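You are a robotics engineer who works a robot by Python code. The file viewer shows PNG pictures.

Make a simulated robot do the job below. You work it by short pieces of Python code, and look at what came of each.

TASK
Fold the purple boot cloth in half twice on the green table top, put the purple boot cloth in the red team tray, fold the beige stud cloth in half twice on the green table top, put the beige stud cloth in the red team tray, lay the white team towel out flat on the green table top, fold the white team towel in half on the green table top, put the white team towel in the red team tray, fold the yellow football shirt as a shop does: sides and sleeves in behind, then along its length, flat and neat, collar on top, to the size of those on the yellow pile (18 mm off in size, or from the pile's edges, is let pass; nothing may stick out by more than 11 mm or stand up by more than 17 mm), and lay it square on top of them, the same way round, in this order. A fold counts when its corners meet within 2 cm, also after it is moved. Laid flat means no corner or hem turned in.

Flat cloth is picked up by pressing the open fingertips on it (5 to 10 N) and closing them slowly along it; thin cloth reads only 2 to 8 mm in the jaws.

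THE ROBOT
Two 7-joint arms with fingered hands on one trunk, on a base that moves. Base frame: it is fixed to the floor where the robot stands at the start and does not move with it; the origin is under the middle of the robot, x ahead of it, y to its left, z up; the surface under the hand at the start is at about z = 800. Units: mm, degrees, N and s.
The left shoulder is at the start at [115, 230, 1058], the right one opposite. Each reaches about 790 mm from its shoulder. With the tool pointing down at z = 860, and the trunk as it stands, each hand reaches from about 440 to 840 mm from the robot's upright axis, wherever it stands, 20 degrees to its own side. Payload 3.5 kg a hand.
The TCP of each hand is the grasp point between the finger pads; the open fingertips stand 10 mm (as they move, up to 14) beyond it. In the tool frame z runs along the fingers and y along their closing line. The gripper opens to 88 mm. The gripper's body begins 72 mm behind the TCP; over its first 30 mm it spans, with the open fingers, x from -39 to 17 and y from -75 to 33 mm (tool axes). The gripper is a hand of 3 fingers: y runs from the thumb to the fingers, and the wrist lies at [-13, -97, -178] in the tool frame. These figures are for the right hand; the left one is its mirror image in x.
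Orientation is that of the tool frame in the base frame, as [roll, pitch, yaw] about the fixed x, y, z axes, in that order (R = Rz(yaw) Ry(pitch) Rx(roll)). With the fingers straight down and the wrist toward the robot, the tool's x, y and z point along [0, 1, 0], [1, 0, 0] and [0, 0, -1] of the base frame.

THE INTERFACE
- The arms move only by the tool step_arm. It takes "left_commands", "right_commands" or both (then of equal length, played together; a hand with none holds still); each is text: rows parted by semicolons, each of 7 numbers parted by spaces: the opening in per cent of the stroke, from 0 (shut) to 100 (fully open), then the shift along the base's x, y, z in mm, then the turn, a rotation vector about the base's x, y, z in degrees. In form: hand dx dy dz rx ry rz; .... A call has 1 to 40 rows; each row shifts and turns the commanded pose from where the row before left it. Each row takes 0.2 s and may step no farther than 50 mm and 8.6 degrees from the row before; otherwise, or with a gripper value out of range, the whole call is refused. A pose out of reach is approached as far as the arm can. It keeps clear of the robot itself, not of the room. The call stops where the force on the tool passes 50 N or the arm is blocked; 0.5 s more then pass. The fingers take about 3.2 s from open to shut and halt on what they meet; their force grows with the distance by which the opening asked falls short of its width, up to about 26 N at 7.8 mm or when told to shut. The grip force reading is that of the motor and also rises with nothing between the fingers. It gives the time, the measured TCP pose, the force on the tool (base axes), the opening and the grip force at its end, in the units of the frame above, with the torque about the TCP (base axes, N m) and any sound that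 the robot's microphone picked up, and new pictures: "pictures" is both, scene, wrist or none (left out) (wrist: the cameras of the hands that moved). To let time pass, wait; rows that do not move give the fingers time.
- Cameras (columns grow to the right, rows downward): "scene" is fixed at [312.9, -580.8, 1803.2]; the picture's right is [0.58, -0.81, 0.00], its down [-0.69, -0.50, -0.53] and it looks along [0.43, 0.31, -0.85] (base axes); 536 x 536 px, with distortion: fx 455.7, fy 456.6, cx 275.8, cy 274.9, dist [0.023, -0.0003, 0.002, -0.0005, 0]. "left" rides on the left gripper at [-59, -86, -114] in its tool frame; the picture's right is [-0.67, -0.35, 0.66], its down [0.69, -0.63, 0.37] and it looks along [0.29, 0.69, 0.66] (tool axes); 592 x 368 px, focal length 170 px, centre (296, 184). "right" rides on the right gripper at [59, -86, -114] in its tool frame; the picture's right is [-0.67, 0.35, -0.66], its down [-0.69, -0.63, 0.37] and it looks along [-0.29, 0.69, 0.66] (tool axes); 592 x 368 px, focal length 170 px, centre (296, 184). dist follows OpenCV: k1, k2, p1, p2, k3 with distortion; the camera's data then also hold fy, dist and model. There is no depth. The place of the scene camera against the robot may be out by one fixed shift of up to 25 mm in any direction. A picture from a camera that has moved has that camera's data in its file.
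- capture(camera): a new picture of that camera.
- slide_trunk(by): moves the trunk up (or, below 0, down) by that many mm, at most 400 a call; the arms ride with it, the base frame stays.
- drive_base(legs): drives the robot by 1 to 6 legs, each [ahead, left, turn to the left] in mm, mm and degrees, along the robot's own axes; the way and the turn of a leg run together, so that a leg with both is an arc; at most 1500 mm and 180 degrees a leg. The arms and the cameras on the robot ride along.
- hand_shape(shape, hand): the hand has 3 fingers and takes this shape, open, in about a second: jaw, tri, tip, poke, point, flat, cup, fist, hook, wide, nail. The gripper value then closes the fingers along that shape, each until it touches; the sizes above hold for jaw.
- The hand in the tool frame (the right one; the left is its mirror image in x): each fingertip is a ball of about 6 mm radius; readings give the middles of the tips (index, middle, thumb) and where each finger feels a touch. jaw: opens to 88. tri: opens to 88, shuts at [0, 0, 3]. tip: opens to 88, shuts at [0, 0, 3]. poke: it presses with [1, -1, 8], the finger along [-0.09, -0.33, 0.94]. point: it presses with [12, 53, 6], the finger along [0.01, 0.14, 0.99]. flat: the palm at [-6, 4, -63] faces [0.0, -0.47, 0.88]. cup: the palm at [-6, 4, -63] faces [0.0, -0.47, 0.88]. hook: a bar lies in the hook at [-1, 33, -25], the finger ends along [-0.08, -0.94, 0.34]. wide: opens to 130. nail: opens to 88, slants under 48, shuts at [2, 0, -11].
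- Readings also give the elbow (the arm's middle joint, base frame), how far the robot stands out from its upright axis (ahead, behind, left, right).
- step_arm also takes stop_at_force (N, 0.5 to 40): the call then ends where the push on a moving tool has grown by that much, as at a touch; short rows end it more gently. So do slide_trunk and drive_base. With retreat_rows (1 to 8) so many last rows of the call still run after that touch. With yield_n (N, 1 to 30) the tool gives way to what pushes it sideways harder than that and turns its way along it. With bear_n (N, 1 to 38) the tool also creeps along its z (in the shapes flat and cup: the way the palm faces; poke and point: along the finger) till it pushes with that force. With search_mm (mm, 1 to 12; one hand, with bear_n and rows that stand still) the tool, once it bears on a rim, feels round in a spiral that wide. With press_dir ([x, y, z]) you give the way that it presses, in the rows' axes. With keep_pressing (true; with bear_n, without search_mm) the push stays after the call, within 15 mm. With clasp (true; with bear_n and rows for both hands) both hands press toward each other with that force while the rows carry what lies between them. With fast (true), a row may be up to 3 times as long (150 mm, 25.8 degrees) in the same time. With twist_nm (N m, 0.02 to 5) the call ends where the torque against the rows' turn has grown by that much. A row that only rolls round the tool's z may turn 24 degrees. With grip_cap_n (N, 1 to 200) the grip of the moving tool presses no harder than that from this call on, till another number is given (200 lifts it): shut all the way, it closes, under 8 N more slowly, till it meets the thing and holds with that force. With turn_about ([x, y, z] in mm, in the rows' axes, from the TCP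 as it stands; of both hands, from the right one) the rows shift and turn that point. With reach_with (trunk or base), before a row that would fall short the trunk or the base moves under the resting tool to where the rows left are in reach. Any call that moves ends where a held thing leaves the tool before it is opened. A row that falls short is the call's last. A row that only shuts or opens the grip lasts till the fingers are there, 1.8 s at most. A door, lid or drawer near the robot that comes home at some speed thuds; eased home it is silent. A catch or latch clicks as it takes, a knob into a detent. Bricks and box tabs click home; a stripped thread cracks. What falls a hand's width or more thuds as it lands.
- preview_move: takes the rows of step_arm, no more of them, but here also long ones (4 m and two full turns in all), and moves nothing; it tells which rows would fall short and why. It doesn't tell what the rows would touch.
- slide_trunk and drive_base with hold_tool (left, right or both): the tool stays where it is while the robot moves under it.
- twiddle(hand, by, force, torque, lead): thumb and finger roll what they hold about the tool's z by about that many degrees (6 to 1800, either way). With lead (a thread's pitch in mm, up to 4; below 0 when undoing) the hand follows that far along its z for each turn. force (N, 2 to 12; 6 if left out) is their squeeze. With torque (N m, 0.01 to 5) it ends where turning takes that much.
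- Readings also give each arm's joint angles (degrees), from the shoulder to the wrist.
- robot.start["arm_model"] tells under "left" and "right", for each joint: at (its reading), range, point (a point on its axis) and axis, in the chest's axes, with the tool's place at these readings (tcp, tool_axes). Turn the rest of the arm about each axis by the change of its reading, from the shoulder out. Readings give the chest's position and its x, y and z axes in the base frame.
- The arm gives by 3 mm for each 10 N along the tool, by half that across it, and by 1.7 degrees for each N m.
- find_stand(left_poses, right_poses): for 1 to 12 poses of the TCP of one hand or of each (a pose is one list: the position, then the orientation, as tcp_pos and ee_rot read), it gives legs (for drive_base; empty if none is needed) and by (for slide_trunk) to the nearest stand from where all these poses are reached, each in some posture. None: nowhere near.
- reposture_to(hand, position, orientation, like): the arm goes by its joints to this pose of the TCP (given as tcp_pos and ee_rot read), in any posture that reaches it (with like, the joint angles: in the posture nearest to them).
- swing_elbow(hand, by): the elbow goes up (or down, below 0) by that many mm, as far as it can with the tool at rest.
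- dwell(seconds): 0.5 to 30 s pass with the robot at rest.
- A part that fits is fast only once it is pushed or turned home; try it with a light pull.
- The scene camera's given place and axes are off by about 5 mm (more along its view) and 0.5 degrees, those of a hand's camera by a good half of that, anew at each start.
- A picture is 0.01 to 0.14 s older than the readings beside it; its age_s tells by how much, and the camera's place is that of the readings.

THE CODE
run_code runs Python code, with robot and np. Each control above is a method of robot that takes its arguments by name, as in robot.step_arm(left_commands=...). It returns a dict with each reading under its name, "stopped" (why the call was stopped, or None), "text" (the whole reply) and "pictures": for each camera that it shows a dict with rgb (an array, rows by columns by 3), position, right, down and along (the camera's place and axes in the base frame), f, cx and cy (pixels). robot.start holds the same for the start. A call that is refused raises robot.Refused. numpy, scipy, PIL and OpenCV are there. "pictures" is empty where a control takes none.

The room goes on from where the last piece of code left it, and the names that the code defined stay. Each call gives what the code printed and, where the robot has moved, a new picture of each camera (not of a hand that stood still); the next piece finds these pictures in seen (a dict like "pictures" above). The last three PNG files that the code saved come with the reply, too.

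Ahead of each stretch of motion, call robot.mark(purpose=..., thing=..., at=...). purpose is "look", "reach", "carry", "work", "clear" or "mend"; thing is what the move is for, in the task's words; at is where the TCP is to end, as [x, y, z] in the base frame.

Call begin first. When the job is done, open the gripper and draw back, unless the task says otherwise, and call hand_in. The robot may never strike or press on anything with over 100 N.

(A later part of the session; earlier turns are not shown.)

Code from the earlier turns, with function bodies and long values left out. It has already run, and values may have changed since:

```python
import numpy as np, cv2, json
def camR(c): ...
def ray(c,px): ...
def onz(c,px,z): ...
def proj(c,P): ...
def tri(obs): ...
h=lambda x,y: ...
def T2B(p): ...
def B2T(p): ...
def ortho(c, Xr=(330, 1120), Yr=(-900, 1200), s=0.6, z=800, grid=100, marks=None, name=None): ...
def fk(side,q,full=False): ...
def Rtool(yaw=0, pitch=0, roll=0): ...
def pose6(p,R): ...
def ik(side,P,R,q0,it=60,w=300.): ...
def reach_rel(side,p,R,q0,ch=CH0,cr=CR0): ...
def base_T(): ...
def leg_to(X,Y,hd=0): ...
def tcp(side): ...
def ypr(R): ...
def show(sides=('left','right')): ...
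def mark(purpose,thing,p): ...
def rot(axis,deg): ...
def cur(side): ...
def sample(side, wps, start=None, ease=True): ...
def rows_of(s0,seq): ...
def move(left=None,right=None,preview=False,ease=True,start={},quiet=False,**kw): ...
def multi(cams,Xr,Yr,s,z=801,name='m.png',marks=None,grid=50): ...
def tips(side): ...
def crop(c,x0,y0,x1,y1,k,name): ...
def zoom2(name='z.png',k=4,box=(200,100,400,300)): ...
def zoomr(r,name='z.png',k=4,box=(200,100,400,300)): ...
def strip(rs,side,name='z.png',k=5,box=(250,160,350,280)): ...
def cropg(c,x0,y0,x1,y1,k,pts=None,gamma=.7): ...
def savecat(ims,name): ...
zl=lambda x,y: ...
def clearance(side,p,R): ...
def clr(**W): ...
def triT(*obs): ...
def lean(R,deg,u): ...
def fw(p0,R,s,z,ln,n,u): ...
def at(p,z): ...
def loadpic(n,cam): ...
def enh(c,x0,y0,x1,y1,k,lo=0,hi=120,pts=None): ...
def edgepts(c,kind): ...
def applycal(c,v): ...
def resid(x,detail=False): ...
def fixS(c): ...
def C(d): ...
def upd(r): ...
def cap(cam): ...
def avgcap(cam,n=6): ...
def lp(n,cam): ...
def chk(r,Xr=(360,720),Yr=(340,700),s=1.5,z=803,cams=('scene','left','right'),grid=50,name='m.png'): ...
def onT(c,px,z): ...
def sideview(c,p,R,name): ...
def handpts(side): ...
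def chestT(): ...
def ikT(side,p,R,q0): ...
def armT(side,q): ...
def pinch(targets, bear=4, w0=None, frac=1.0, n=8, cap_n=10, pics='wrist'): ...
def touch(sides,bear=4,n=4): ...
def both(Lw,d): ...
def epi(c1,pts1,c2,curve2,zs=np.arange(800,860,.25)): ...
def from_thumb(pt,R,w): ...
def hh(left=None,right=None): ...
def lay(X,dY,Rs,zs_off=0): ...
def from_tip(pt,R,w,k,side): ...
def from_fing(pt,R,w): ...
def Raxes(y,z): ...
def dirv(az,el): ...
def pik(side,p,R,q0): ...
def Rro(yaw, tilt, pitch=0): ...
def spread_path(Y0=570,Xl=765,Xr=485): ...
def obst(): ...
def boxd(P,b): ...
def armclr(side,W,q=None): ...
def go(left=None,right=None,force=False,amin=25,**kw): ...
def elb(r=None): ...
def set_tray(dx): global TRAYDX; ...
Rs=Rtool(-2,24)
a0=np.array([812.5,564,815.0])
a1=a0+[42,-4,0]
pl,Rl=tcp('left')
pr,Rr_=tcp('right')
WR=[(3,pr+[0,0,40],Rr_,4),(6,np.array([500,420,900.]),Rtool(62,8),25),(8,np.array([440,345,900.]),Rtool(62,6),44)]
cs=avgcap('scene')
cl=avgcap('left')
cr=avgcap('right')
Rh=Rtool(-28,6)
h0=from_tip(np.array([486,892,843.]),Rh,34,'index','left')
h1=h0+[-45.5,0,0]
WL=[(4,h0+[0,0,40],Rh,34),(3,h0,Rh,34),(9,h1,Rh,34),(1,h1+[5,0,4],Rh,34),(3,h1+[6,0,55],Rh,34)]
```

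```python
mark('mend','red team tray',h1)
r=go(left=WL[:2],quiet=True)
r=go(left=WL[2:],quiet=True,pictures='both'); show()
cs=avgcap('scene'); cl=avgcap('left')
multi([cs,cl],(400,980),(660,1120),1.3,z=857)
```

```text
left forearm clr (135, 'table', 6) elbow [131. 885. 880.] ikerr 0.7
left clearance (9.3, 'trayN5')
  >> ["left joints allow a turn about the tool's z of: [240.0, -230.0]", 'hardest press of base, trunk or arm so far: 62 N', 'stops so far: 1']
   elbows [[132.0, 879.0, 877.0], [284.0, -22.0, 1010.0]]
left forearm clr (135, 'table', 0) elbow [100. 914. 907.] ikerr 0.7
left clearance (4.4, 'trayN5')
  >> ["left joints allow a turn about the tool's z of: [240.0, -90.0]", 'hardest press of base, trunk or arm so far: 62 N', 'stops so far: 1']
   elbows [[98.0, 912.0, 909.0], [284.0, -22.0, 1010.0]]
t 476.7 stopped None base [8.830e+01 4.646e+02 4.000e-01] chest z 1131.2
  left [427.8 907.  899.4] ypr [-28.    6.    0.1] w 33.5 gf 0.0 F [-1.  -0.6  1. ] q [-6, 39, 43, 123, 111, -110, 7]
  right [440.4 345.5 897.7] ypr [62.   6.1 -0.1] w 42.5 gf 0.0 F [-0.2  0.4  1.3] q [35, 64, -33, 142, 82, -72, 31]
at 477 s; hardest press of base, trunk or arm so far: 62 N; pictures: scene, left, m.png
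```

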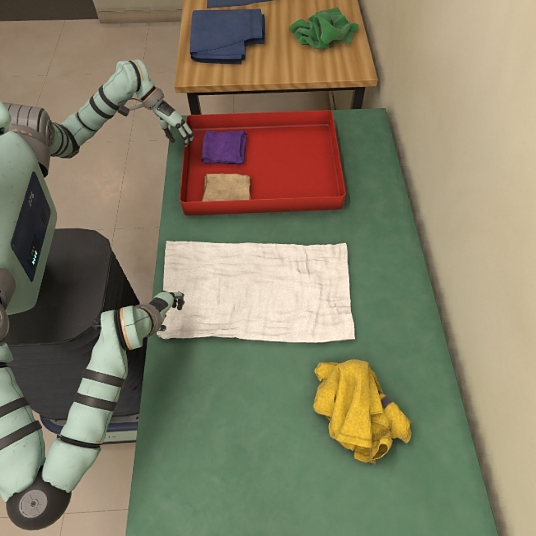

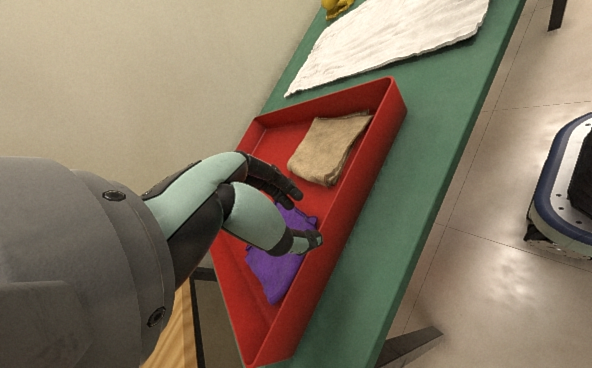

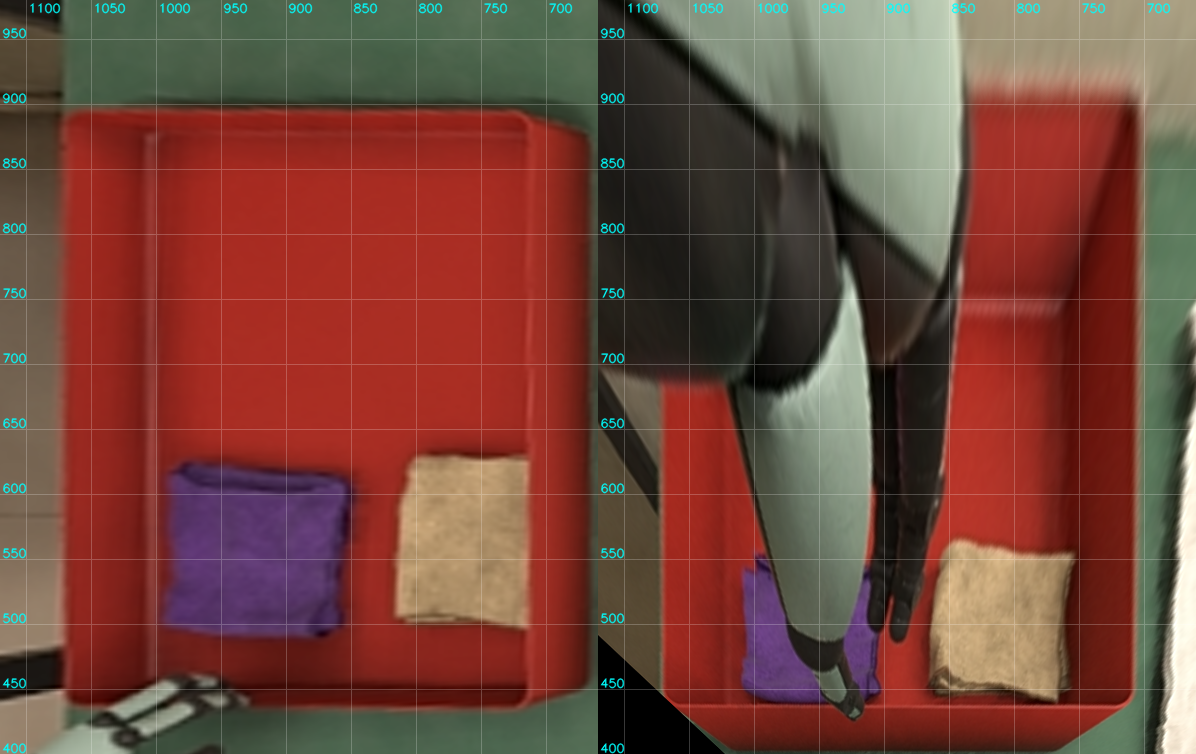

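```python
set_tray(3)
cr=avgcap('right')
savecat([cropg(cr,180,200,260,275,8,gamma=1.3),cropg(cs,150,310,200,350,12,gamma=1.5)],'a.png')
import io,contextlib
for sh in (90,120,150):
    WL=[(8,np.array([450+sh,700,900.]),Rtool(-35,6),44),(8,np.array([405+sh,606,814.]),Rtool(-38,6),44)]
    WR=[(8,np.array([430+sh,345,860.]),Rtool(45,6),44),(8,np.array([408+sh,350,814.]),Rtool(38,6),44)]
    print(sh,armclr('left',WL),armclr('right',WR))
    with contextlib.redirect_stdout(io.StringIO()) as f: p=move(left=WL,right=WR,preview=True)
    print(f.getvalue()[:600])
```

```text
90 ((69, 'tray', 15), array([189., 801., 841.]), array([ 12.,  20., -13., 129.,  60., -98.,  23.]), 1.0) ((109, 'table', 15), array([269.,  27., 933.]), array([ 28.,  49., -38., 129.,  53., -76.,  49.]), 0.5)
left 16 rows, max step [40.8  0.9]
right 16 rows, max step [15.8  2.1]
every row is in reach
left fingertips at the last pose, as now bent (base frame): [[778.0, -34.0, 813.0], [792.0, -34.0, 812.0], [782.0, 13.0, 808.0]]
right fingertips at the last pose, as now bent (base frame): [[611.0, -174.0, 814.0], [609.0, -187.0, 814.0], [555.0, -165.0, 809.0]]

120 ((54, 'tray', 15), array([215., 797., 844.]), array([ 16.,  20., -12., 123.,  61., -97.,  22.]), 0.9) ((105, 'table', 15), array([286.,  34., 937.]), array([ 31.,  48., -38., 124.,  56., -74.,  45.]), 0.7)
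left 16 rows, max step [43.8  0.9]
right 16 rows, max step [21.   2.1]
every row is in reach
left fingertips at the last pose, as now bent (base frame): [[796.0, -57.0, 813.0], [810.0, -57.0, 812.0], [801.0, -10.0, 808.0]]
right fingertips at the last pose, as now bent (base frame): [[630.0, -197.0, 814.0], [627.0, -211.0, 814.0], [574.0, -189.0, 809.0]]

150 ((43, 'tray', 15), array([239., 792., 850.]), array([ 21.,  19., -11., 117.,  61., -96.,  20.]), 0.9) ((103, 'table', 15), array([303.,  42., 941.]), array([ 35.,  46., -38., 117.,  58., -72.,  42.]), 0.9)
left 16 rows, max step [47.3  0.9]
right 16 rows, max step [26.3  2.1]
every row is in reach
left fingertips at the last pose, as now bent (base frame): [[815.0, -81.0, 813.0], [829.0, -81.0, 812.0], [820.0, -34.0, 808.0]]
right fingertips at the last pose, as now bent (base frame): [[648.0, -220.0, 814.0], [646.0, -234.0, 814.0], [593.0, -212.0, 809.0]]
at 477 s; hardest press of base, trunk or arm so far: 62 N; pictures: scene, a.png
```

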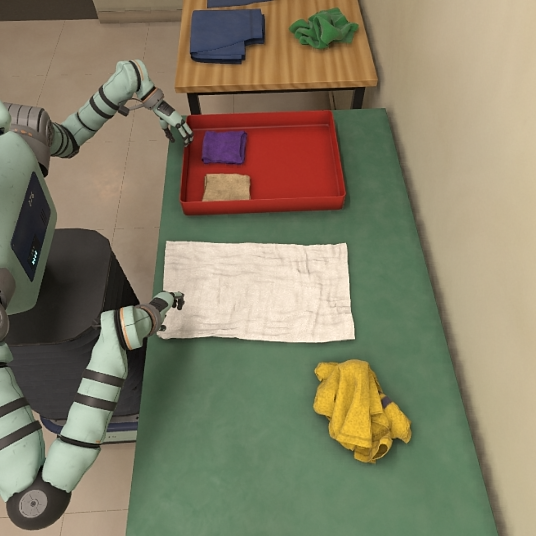

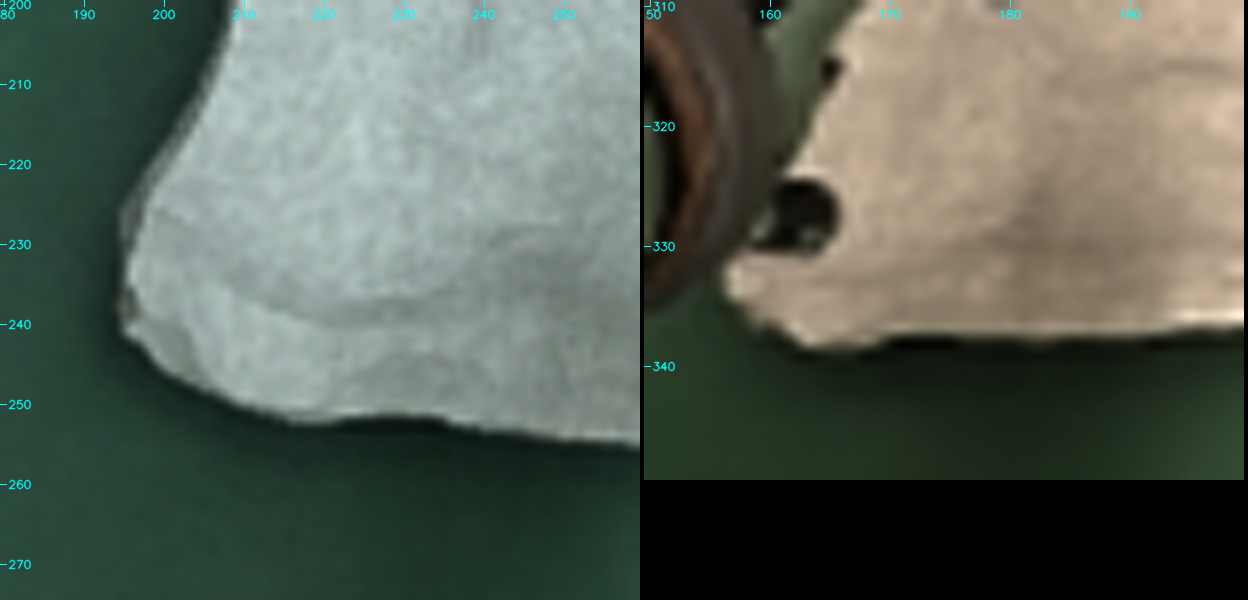

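```python
mark('reach','white team towel',[405,480,814])
r=robot.drive_base(legs=[leg_to(-22,475,0.4)]); upd(r); show()
RgL=Rtool(-40,6); RgR=Rtool(38,6)
gL=from_fing(at(np.array([393,618,0.])+42*dirv(-42,0),812),RgL,43)
gR=from_fing(at(np.array([394,333,0.])+44*dirv(42,0),812),RgR,43)
print(gL,gR)
WL=[(7,np.array([375,690,900.]),Rtool(-36,6),43),(5,gL+[0,0,40],RgL,43)]
WR=[(7,np.array([390,345,885.]),Rtool(45,6),43),(5,gR+[0,0,40],RgR,43)]
r=go(left=WL,right=WR,pictures='both'); show()
cs=avgcap('scene'); cl=avgcap('left'); cr=avgcap('right')
savecat([cropg(cl,270,170,390,300,6,gamma=1.6),cropg(cr,200,170,320,300,6,gamma=1.3)],'a.png')
```

```text
t 478.5 stopped None base [-24.4 476.6   0.5] chest z 1131.2
  left [320.1 918.2 898.8] ypr [-27.8   6.1   0. ] w 33.5 gf 0.1 F [-2.2 -1.  -0.5] q [-6, 39, 43, 123, 111, -110, 7]
  right [333.4 356.5 897.6] ypr [62.2  5.9  0.1] w 42.5 gf 0.1 F [ 0.3 -0.3  1.5] q [35, 64, -33, 142, 83, -72, 31]
[402.77647403 607.88312584 812.27657879] [404.64809799 345.21418428 812.27657879]
left forearm clr (148, 'tray', 11) elbow [126. 820. 854.] ikerr 0.9
right forearm clr (172, 'table', 11) elbow [179.  21. 964.] ikerr 0.7
left clearance (69.7, 'table5')
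right clearance (69.7, 'table5')
left 12 rows, max step [44.9  1.2]
right 12 rows, max step [11.5  2.5]
t 481.3 stopped None base [-24.2 476.6   0.5] chest z 1130.7
  left [402.1 607.  852.6] ypr [-40.1   6.   -0.2] w 42.1 gf 0.1 F [0.  0.5 1.4] q [20, 22, -12, 130, 68, -106, 31]
  right [404.9 344.  852.5] ypr [38.1  6.1 -0.1] w 42.5 gf 0.1 F [0.2 0.6 1.4] q [33, 55, -36, 132, 62, -78, 52]
  >> ["left joints allow a turn about the tool's z of: [280.0, -60.0]", "right joints allow a turn about the tool's z of: [90.0, -280.0]", 'hardest press of base, trunk or arm so far: 62 N', 'stops so far: 1']
   elbows [[124.0, 818.0, 853.0], [182.0, 18.0, 966.0]]
t 481.3 stopped None base [-24.2 476.6   0.5] chest z 1130.7
  left [402.1 607.  852.6] ypr [-40.1   6.   -0.2] w 42.1 gf 0.1 F [0.  0.5 1.4] q [20, 22, -12, 130, 68, -106, 31]
  right [404.9 344.  852.5] ypr [38.1  6.1 -0.1] w 42.5 gf 0.1 F [0.2 0.6 1.4] q [33, 55, -36, 132, 62, -78, 52]
at 481 s; hardest press of base, trunk or arm so far: 62 N; pictures: scene, right, left, a.png
```

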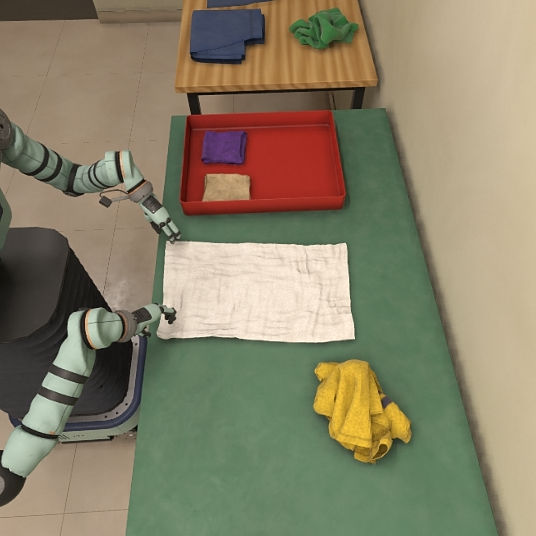

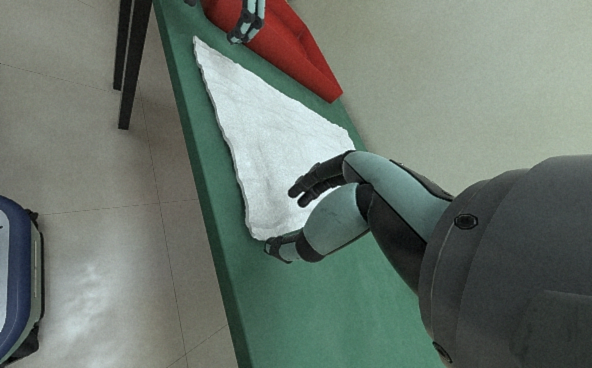

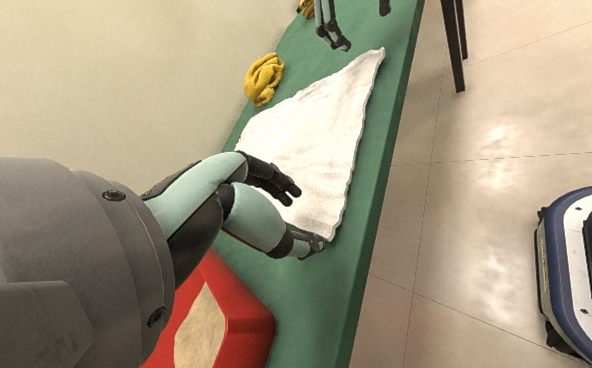

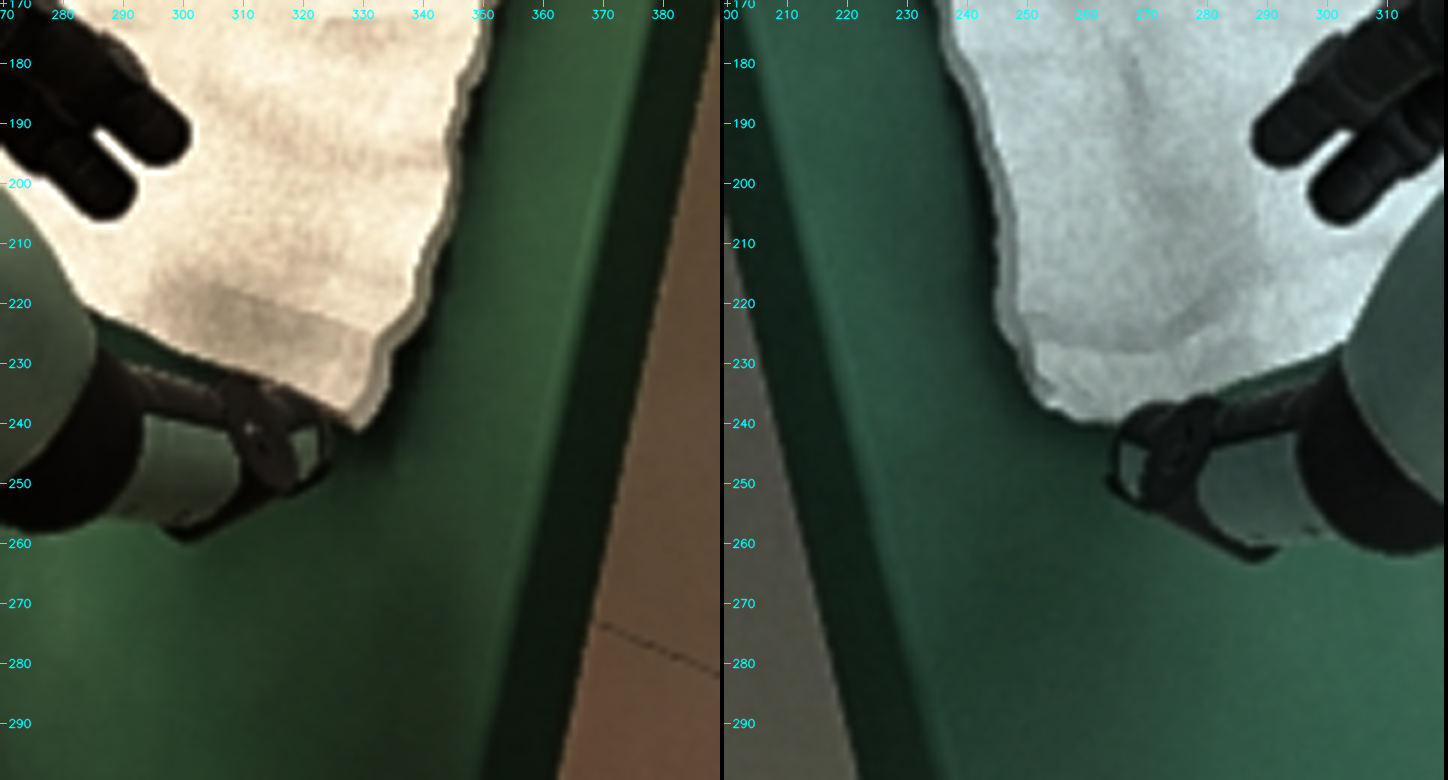

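```python
savecat([cropg(cr,238,210,288,250,14,gamma=1.2),cropg(cl,355,35,395,75,14,gamma=1.6),cropg(cs,150,315,180,345,16,gamma=1.5)],'a.png')
print(triT((cr,(252,236)),(cl,(384,48))), triT((cr,(252,236)),(cs,(157,334))), triT((cr,(258,239)),(cs,(162,337))))
multi([cs,cr],(375,450),(310,385),7,z=807)
```

```text
([395.5, 339.8, 808.2], [[0.1, -0.0], [0.1, -0.0]]) ([395.4, 341.4, 809.7], [[0.4, -2.0], [-0.3, 0.7]]) ([406.2, 336.8, 802.0], [[0.3, -1.5], [-0.2, 0.6]])
at 481 s; hardest press of base, trunk or arm so far: 62 N; pictures: a.png, m.png
```

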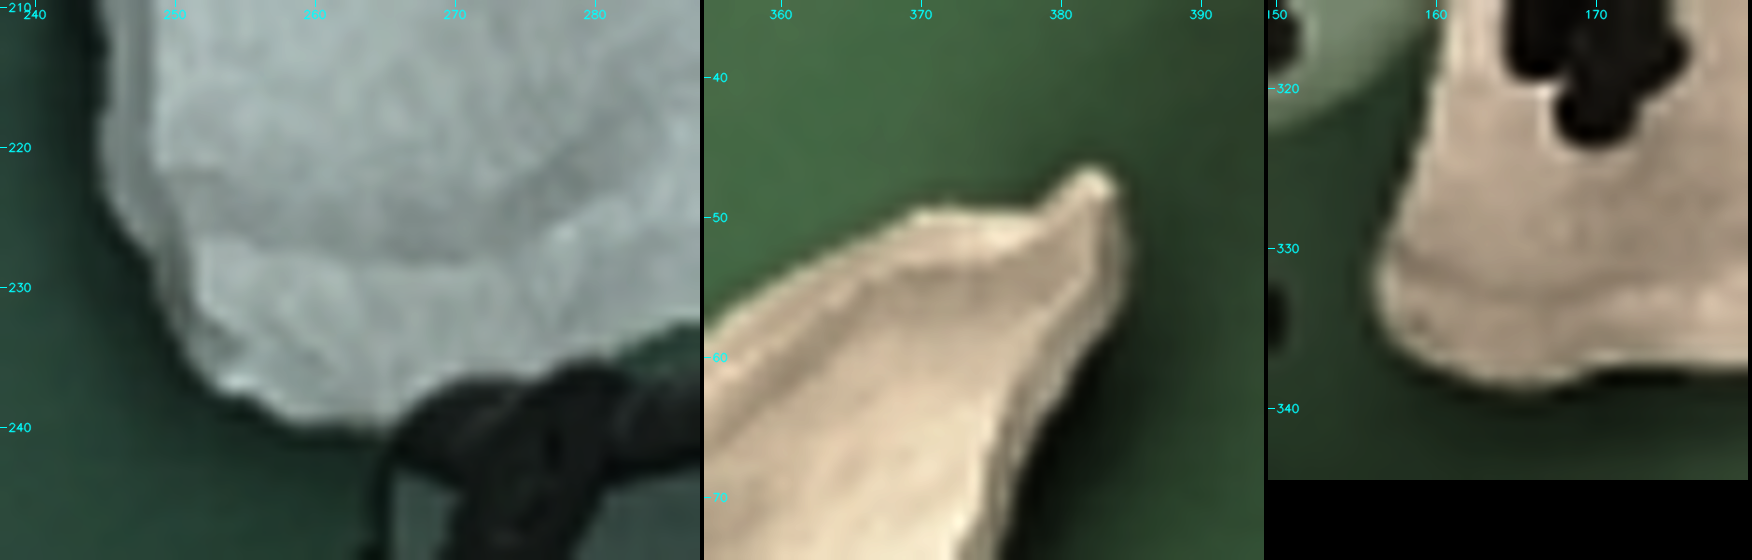

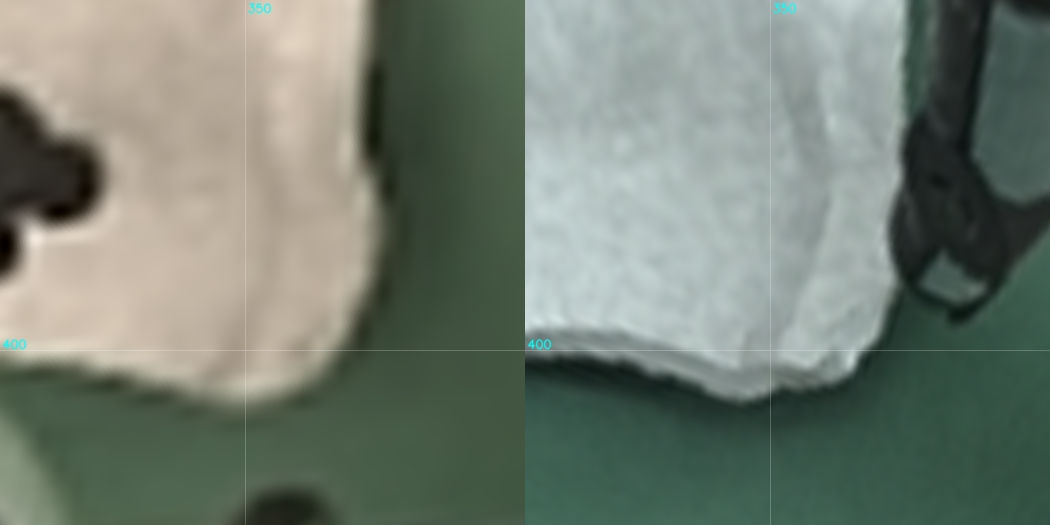

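```python
gR=from_fing(at(np.array([397,339,0.])+42*dirv(40,0),812),RgR,43)
mark('reach','white team towel',gR)
r=go(left=[(5,gL+[0,0,3],RgL,43)],right=[(5,gR+[0,0,3],RgR,43)],quiet=True)
touch(['left','right'],bear=4)
r=pinch({'left':+1,'right':+1},bear=4,cap_n=12); show()
cl=avgcap('left'); cr=avgcap('right')
savecat([cropg(cl,220,140,400,300,5,gamma=1.5),cropg(cr,192,140,372,300,5,gamma=1.1)],'a.png')
print(tips('left'),tips('right'))
```

```text
left forearm clr (120, 'tray', 4) elbow [101. 811. 844.] ikerr 0.4
right forearm clr (138, 'table', 4) elbow [170.  29. 945.] ikerr 0.3
left clearance (32.7, 'table5')
right clearance (32.7, 'table5')
  >> ["left joints allow a turn about the tool's z of: [270.0, -60.0]", "right joints allow a turn about the tool's z of: [90.0, -280.0]", 'hardest press of base, trunk or arm so far: 62 N', 'stops so far: 1']
   elbows [[100.0, 813.0, 845.0], [170.0, 27.0, 945.0]]
left 4 rows, max step [0. 0.]
right 4 rows, max step [0. 0.]
t 484.0 stopped None base [-24.3 476.5   0.5] chest z 1130.7
  left [402.9 607.7 813.6] ypr [-40.3   5.9   0.5] w 42.5 gf 0.2 F [ 1.5 -0.3  4.7] q [15, 21, -14, 126, 61, -97, 22]
  right [407.3 349.4 813.9] ypr [38.1  6.1 -0. ] w 42.5 gf 0.0 F [ 0.  -1.3  1.9] q [30, 51, -38, 128, 55, -73, 48]
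  >> ["left joints allow a turn about the tool's z of: [270.0, -60.0]", "right joints allow a turn about the tool's z of: [90.0, -280.0]", 'hardest press of base, trunk or arm so far: 62 N', 'stops so far: 1']
left 11 rows, max step [2.4 0. ]
right 11 rows, max step [2.4 0. ]
t 486.7 stopped None base [-24.2 476.6   0.5] chest z 1130.7
  left [418.  595.2 812.5] ypr [-40.2   6.1   0.5] w 7.8 gf 12.0 F [0.1 1.9 4.1] q [18, 20, -15, 123, 59, -96, 22]
  right [423.5 361.6 812.7] ypr [38.2  6.2 -0.1] w 0.0 gf 11.5 F [ 0.2 -0.8  4. ] q [32, 48, -40, 124, 55, -73, 47]
  >> ["left joints allow a turn about the tool's z of: [270.0, -60.0]", "right joints allow a turn about the tool's z of: [90.0, -270.0]", 'hardest press of base, trunk or arm so far: 62 N', 'stops so far: 1']
left [[-3.6, 8.9, 2.6], [9.6, 8.4, 1.6], [-0.5, -3.2, 0.1]]
right [[5.1, 5.0, 3.4], [-8.6, 3.9, 3.9], [0.2, -7.8, 4.0]]
t 486.7 stopped None base [-24.2 476.6   0.5] chest z 1130.7
  left [418.  595.2 812.5] ypr [-40.2   6.1   0.5] w 7.8 gf 12.0 F [0.1 1.9 4.1] q [18, 20, -15, 123, 59, -96, 22]
  right [423.5 361.6 812.7] ypr [38.2  6.2 -0.1] w 0.0 gf 11.5 F [ 0.2 -0.8  4. ] q [32, 48, -40, 124, 55, -73, 47]
[[422.651483   586.5697848  810.82911848]
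 [430.68672183 597.04876566 811.88547882]
 [415.23509211 596.85382483 812.05617464]] [[424.50180173 368.90531599 809.85098665]
 [432.15769816 357.49537165 809.25902382]
 [417.58492437 357.22265284 807.88065944]]
at 487 s; hardest press of base, trunk or arm so far: 62 N; pictures: scene, right, left, a.png
```

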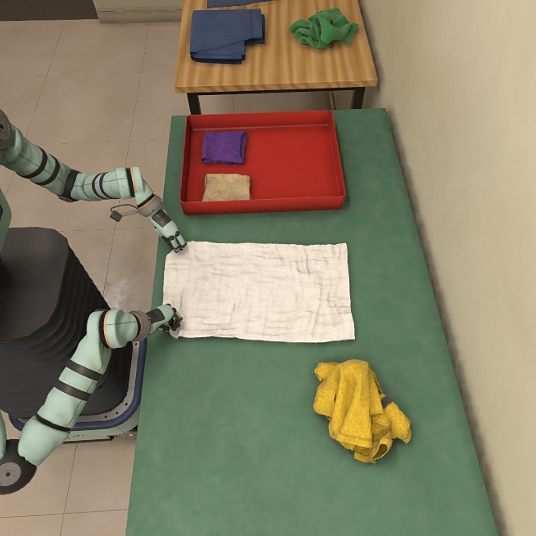

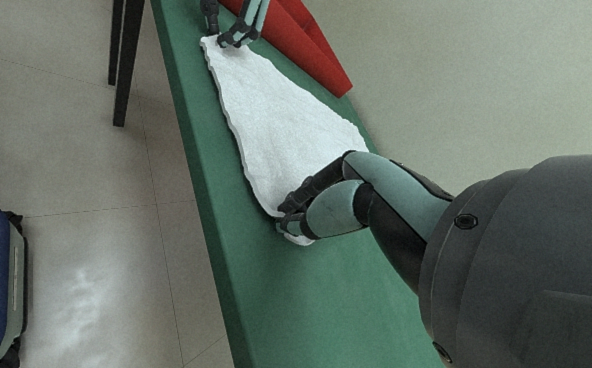

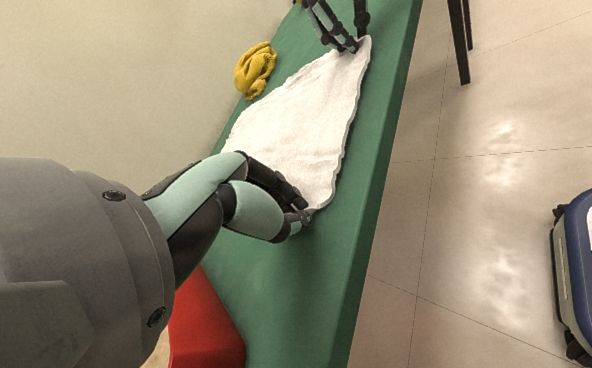

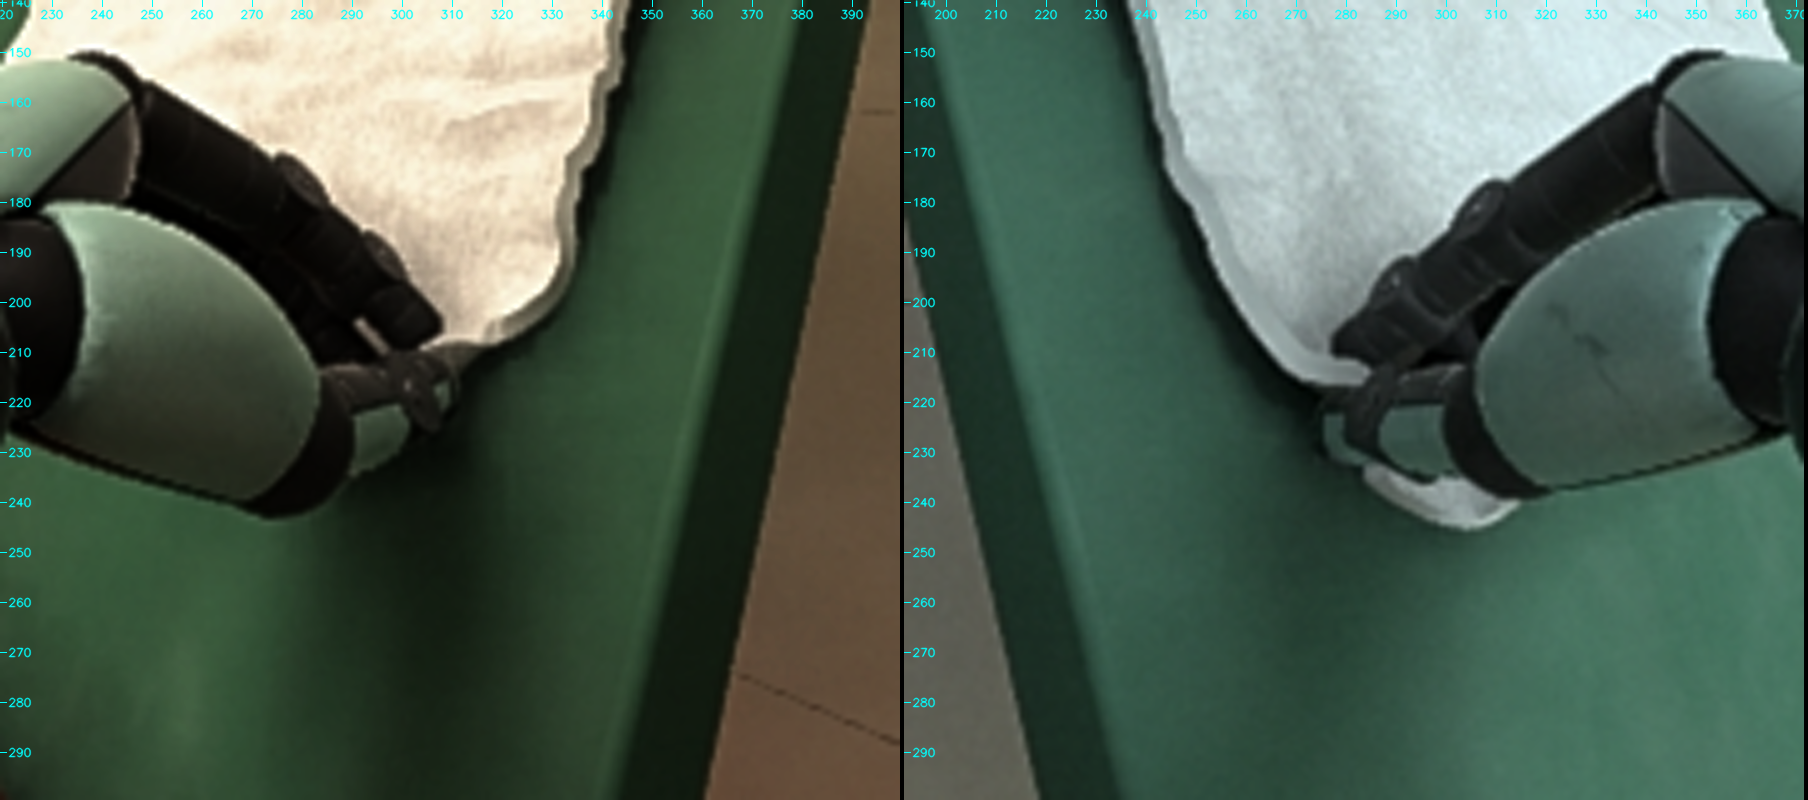

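```python
WL=[(3,np.array([419,598,850.]),Rtool(-40,7),0),(8,np.array([436,596,1030.]),Rtool(-28,10),0)]
WR=[(3,np.array([423,355,850.]),Rtool(38,7),0),(8,np.array([428,345,1030.]),Rtool(26,10),0)]
mark('work','white team towel',WR[-1][1])
r=go(left=WL,right=WR,pictures='both'); show()
cs=avgcap('scene'); cl=avgcap('left'); cr=avgcap('right')
multi([cs,cl,cr],(400,900),(260,660),1.3,z=806)
```

```text
left forearm clr (115, 'tray', 0) elbow [272. 832. 961.] ikerr 1.0
right forearm clr (137, 'table', 0) elbow [ 257.   22. 1074.] ikerr 0.9
left clearance (36.4, 'table5')
right clearance (36.6, 'table5')
left 11 rows, max step [30.6  1.5]
right 11 rows, max step [30.5  1.5]
t 489.4 stopped None base [-24.3 476.5   0.5] chest z 1131.1
  left [ 436.2  596.3 1029.3] ypr [-27.9  10.   -0. ] w 3.5 gf 11.7 F [0.4 1.3 1.4] q [52, 34, -13, 133, 95, -134, 80]
  right [ 427.9  344.2 1029.1] ypr [25.6  9.6  0.1] w 0.0 gf 12.0 F [-0.4 -0.   0.5] q [61, 63, -30, 137, 89, -101, 84]
  >> ["left joints allow a turn about the tool's z of: [120.0, -50.0]", "right joints allow a turn about the tool's z of: [50.0, -120.0]", 'hardest press of base, trunk or arm so far: 62 N', 'stops so far: 1']
   elbows [[272.0, 840.0, 967.0], [258.0, 19.0, 1080.0]]
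t 489.4 stopped None base [-24.3 476.5   0.5] chest z 1131.1
  left [ 436.2  596.3 1029.3] ypr [-27.9  10.   -0. ] w 3.5 gf 11.7 F [0.4 1.3 1.4] q [52, 34, -13, 133, 95, -134, 80]
  right [ 427.9  344.2 1029.1] ypr [25.6  9.6  0.1] w 0.0 gf 12.0 F [-0.4 -0.   0.5] q [61, 63, -30, 137, 89, -101, 84]
at 490 s; hardest press of base, trunk or arm so far: 62 N; pictures: scene, right, left, m.png
```

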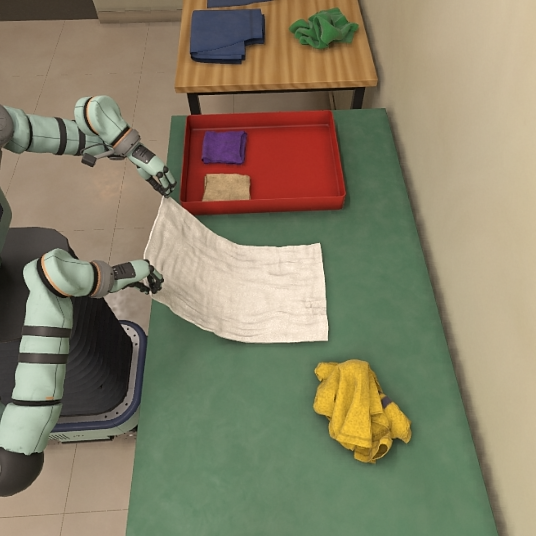

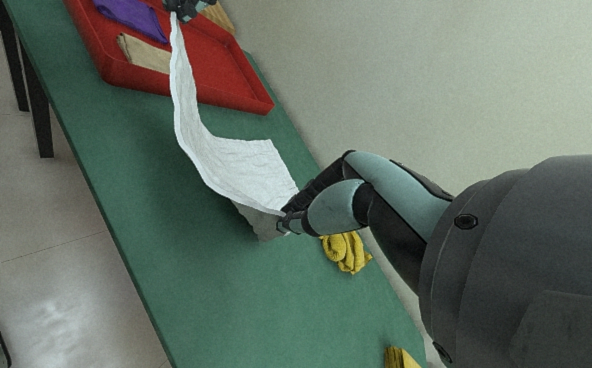

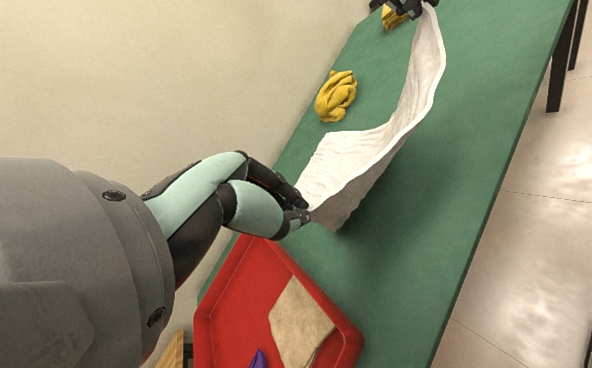

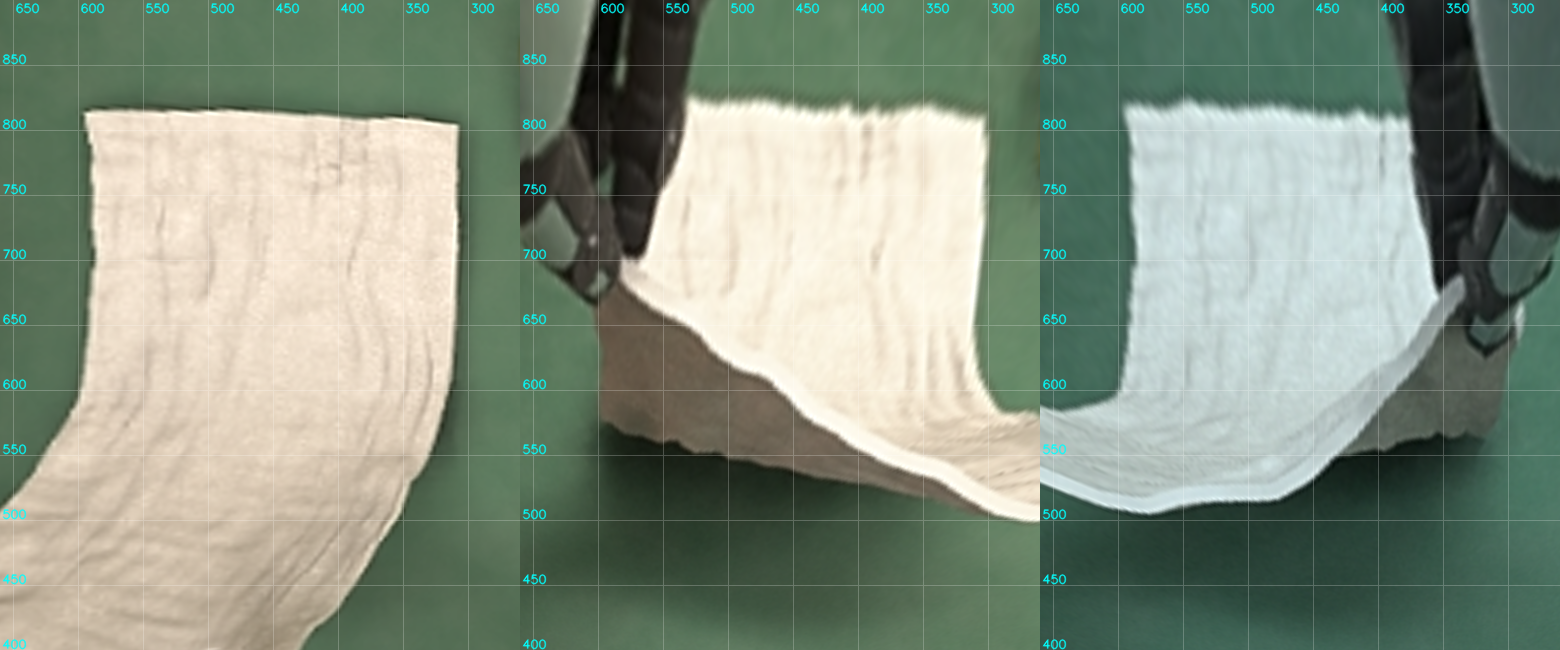

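```python
mark('work','white team towel',[795,450,830])
r=robot.drive_base(legs=[leg_to(88,465,0.4)]); upd(r); show()
WL=[];WR=[]
for n,X,z,yw,pt in [(3,640,1014,18,8),(3,720,958,8,4),(3,775,885,0,0),(3,793,845,-6,-4)]:
    WL.append((n,np.array([X+4,579,z]),Rtool(-yw,pt),0)); WR.append((n,np.array([X-5,323,z]),Rtool(yw,pt),0))
fin=lambda W:W+[(2,W[-1][1]+[4,0,-24],W[-1][2],0)]
for s,W in (('left',WL),('right',WR)): print(armclr(s,fin(W)))
print(hh(fin(WL),fin(WR)))
p=move(left=fin(WL),right=fin(WR),preview=True)
```

```text
t 492.0 stopped None base [ 92.5 463.7   0.5] chest z 1131.1
  left [ 549.9  585.2 1029.3] ypr [-27.9  10.   -0. ] w 2.7 gf 11.8 F [ 0.2 -0.2  1.3] q [52, 34, -13, 133, 95, -134, 80]
  right [ 542.   333.8 1028.6] ypr [25.6  9.6  0.2] w 0.0 gf 11.8 F [-0.2 -0.2  0.5] q [61, 63, -30, 137, 89, -101, 84]
((63, 'tray', 1), array([ 447.,  684., 1016.]), array([ 73.,  12., -26.,  38.,  40., -76.,  55.]), 0.6)
((156, 'table', 13), array([ 450.,  190., 1022.]), array([ 71.,  25., -45.,  50.,  57., -76.,  64.]), 1.0)
hand-hand (74.7, 11)
74.7
left 14 rows, max step [39.4  3.6]
right 14 rows, max step [39.1  3.6]
every row is in reach
left fingertips at the last pose, as now bent (base frame): [[954.0, -275.0, 817.0], [960.0, -261.0, 820.0], [950.0, -266.0, 820.0]]
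right fingertips at the last pose, as now bent (base frame): [[750.0, -421.0, 817.0], [741.0, -426.0, 817.0], [741.0, -413.0, 818.0]]
at 493 s; hardest press of base, trunk or arm so far: 62 N; pictures: scene, right, left
```

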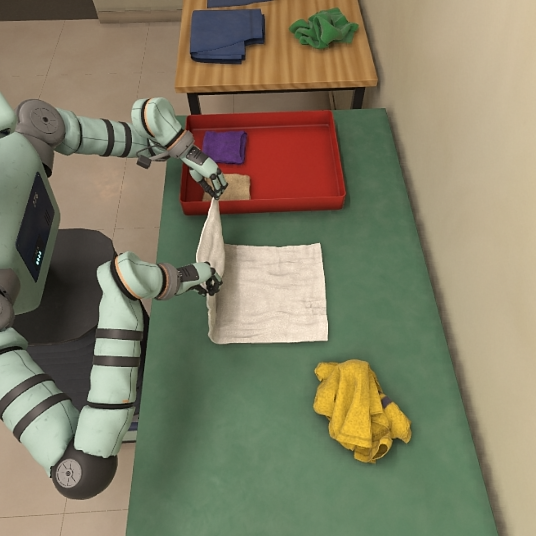

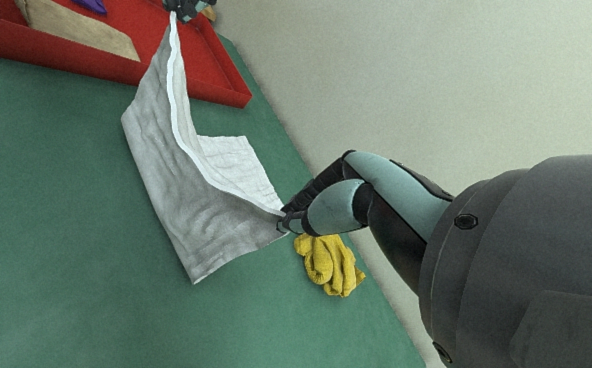

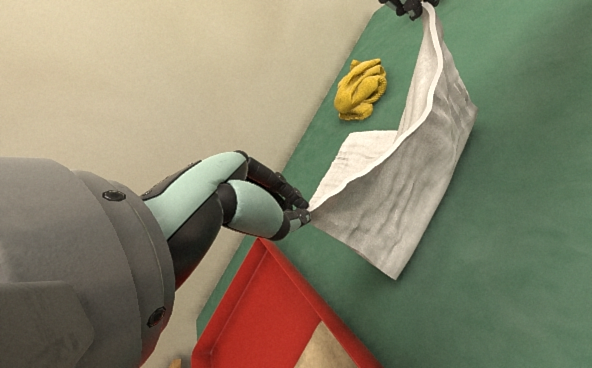

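```python
WL=[];WR=[]
for n,X,z,yw,pt in [(3,635,1024,18,8),(3,715,970,8,4),(3,772,892,0,0),(3,790,845,-6,-4)]:
    WL.append((n,np.array([X+4,579,z]),Rtool(-yw,pt),0)); WR.append((n,np.array([X-5,324,z]),Rtool(yw,pt),0))
r=go(left=WL,right=WR,pictures='both'); show()
cs=avgcap('scene'); cl=avgcap('left'); cr=avgcap('right')
multi([cs,cl,cr],(520,860),(260,640),1.5,z=806)
savecat([cropg(cl,220,140,400,300,5,gamma=1.5),cropg(cr,192,140,372,300,5,gamma=1.1)],'a.png')
```

```text
left forearm clr (68, 'tray', 1) elbow [ 445.  697. 1011.] ikerr 0.9
right forearm clr (176, 'table', 10) elbow [ 450.  177. 1026.] ikerr 1.0
left clearance (56.6, 'table5')
right clearance (56.6, 'table5')
left 12 rows, max step [36.8  3.6]
right 12 rows, max step [36.5  3.6]
t 496.8 stopped None base [ 92.3 463.7   0.5] chest z 1130.8
  left [795.  579.  844.7] ypr [ 6.  -3.7  0.2] w 0.0 gf 11.8 F [-0.8  0.6  1.4] q [70, 14, -26, 49, 43, -85, 60]
  right [784.8 324.8 844.8] ypr [-5.8 -3.7  0.1] w 0.0 gf 11.8 F [ 1.5 -0.5  1.9] q [71, 28, -45, 59, 60, -82, 69]
  >> ["left joints allow a turn about the tool's z of: [50.0, -30.0]", "right joints allow a turn about the tool's z of: [40.0, -60.0]", 'hardest press of base, trunk or arm so far: 62 N', 'stops so far: 1']
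   elbows [[443.0, 700.0, 1009.0], [449.0, 171.0, 1026.0]]
t 496.8 stopped None base [ 92.3 463.7   0.5] chest z 1130.8
  left [795.  579.  844.7] ypr [ 6.  -3.7  0.2] w 0.0 gf 11.8 F [-0.8  0.6  1.4] q [70, 14, -26, 49, 43, -85, 60]
  right [784.8 324.8 844.8] ypr [-5.8 -3.7  0.1] w 0.0 gf 11.8 F [ 1.5 -0.5  1.9] q [71, 28, -45, 59, 60, -82, 69]
at 497 s; hardest press of base, trunk or arm so far: 62 N; pictures: scene, right, left, m.png, a.png
```

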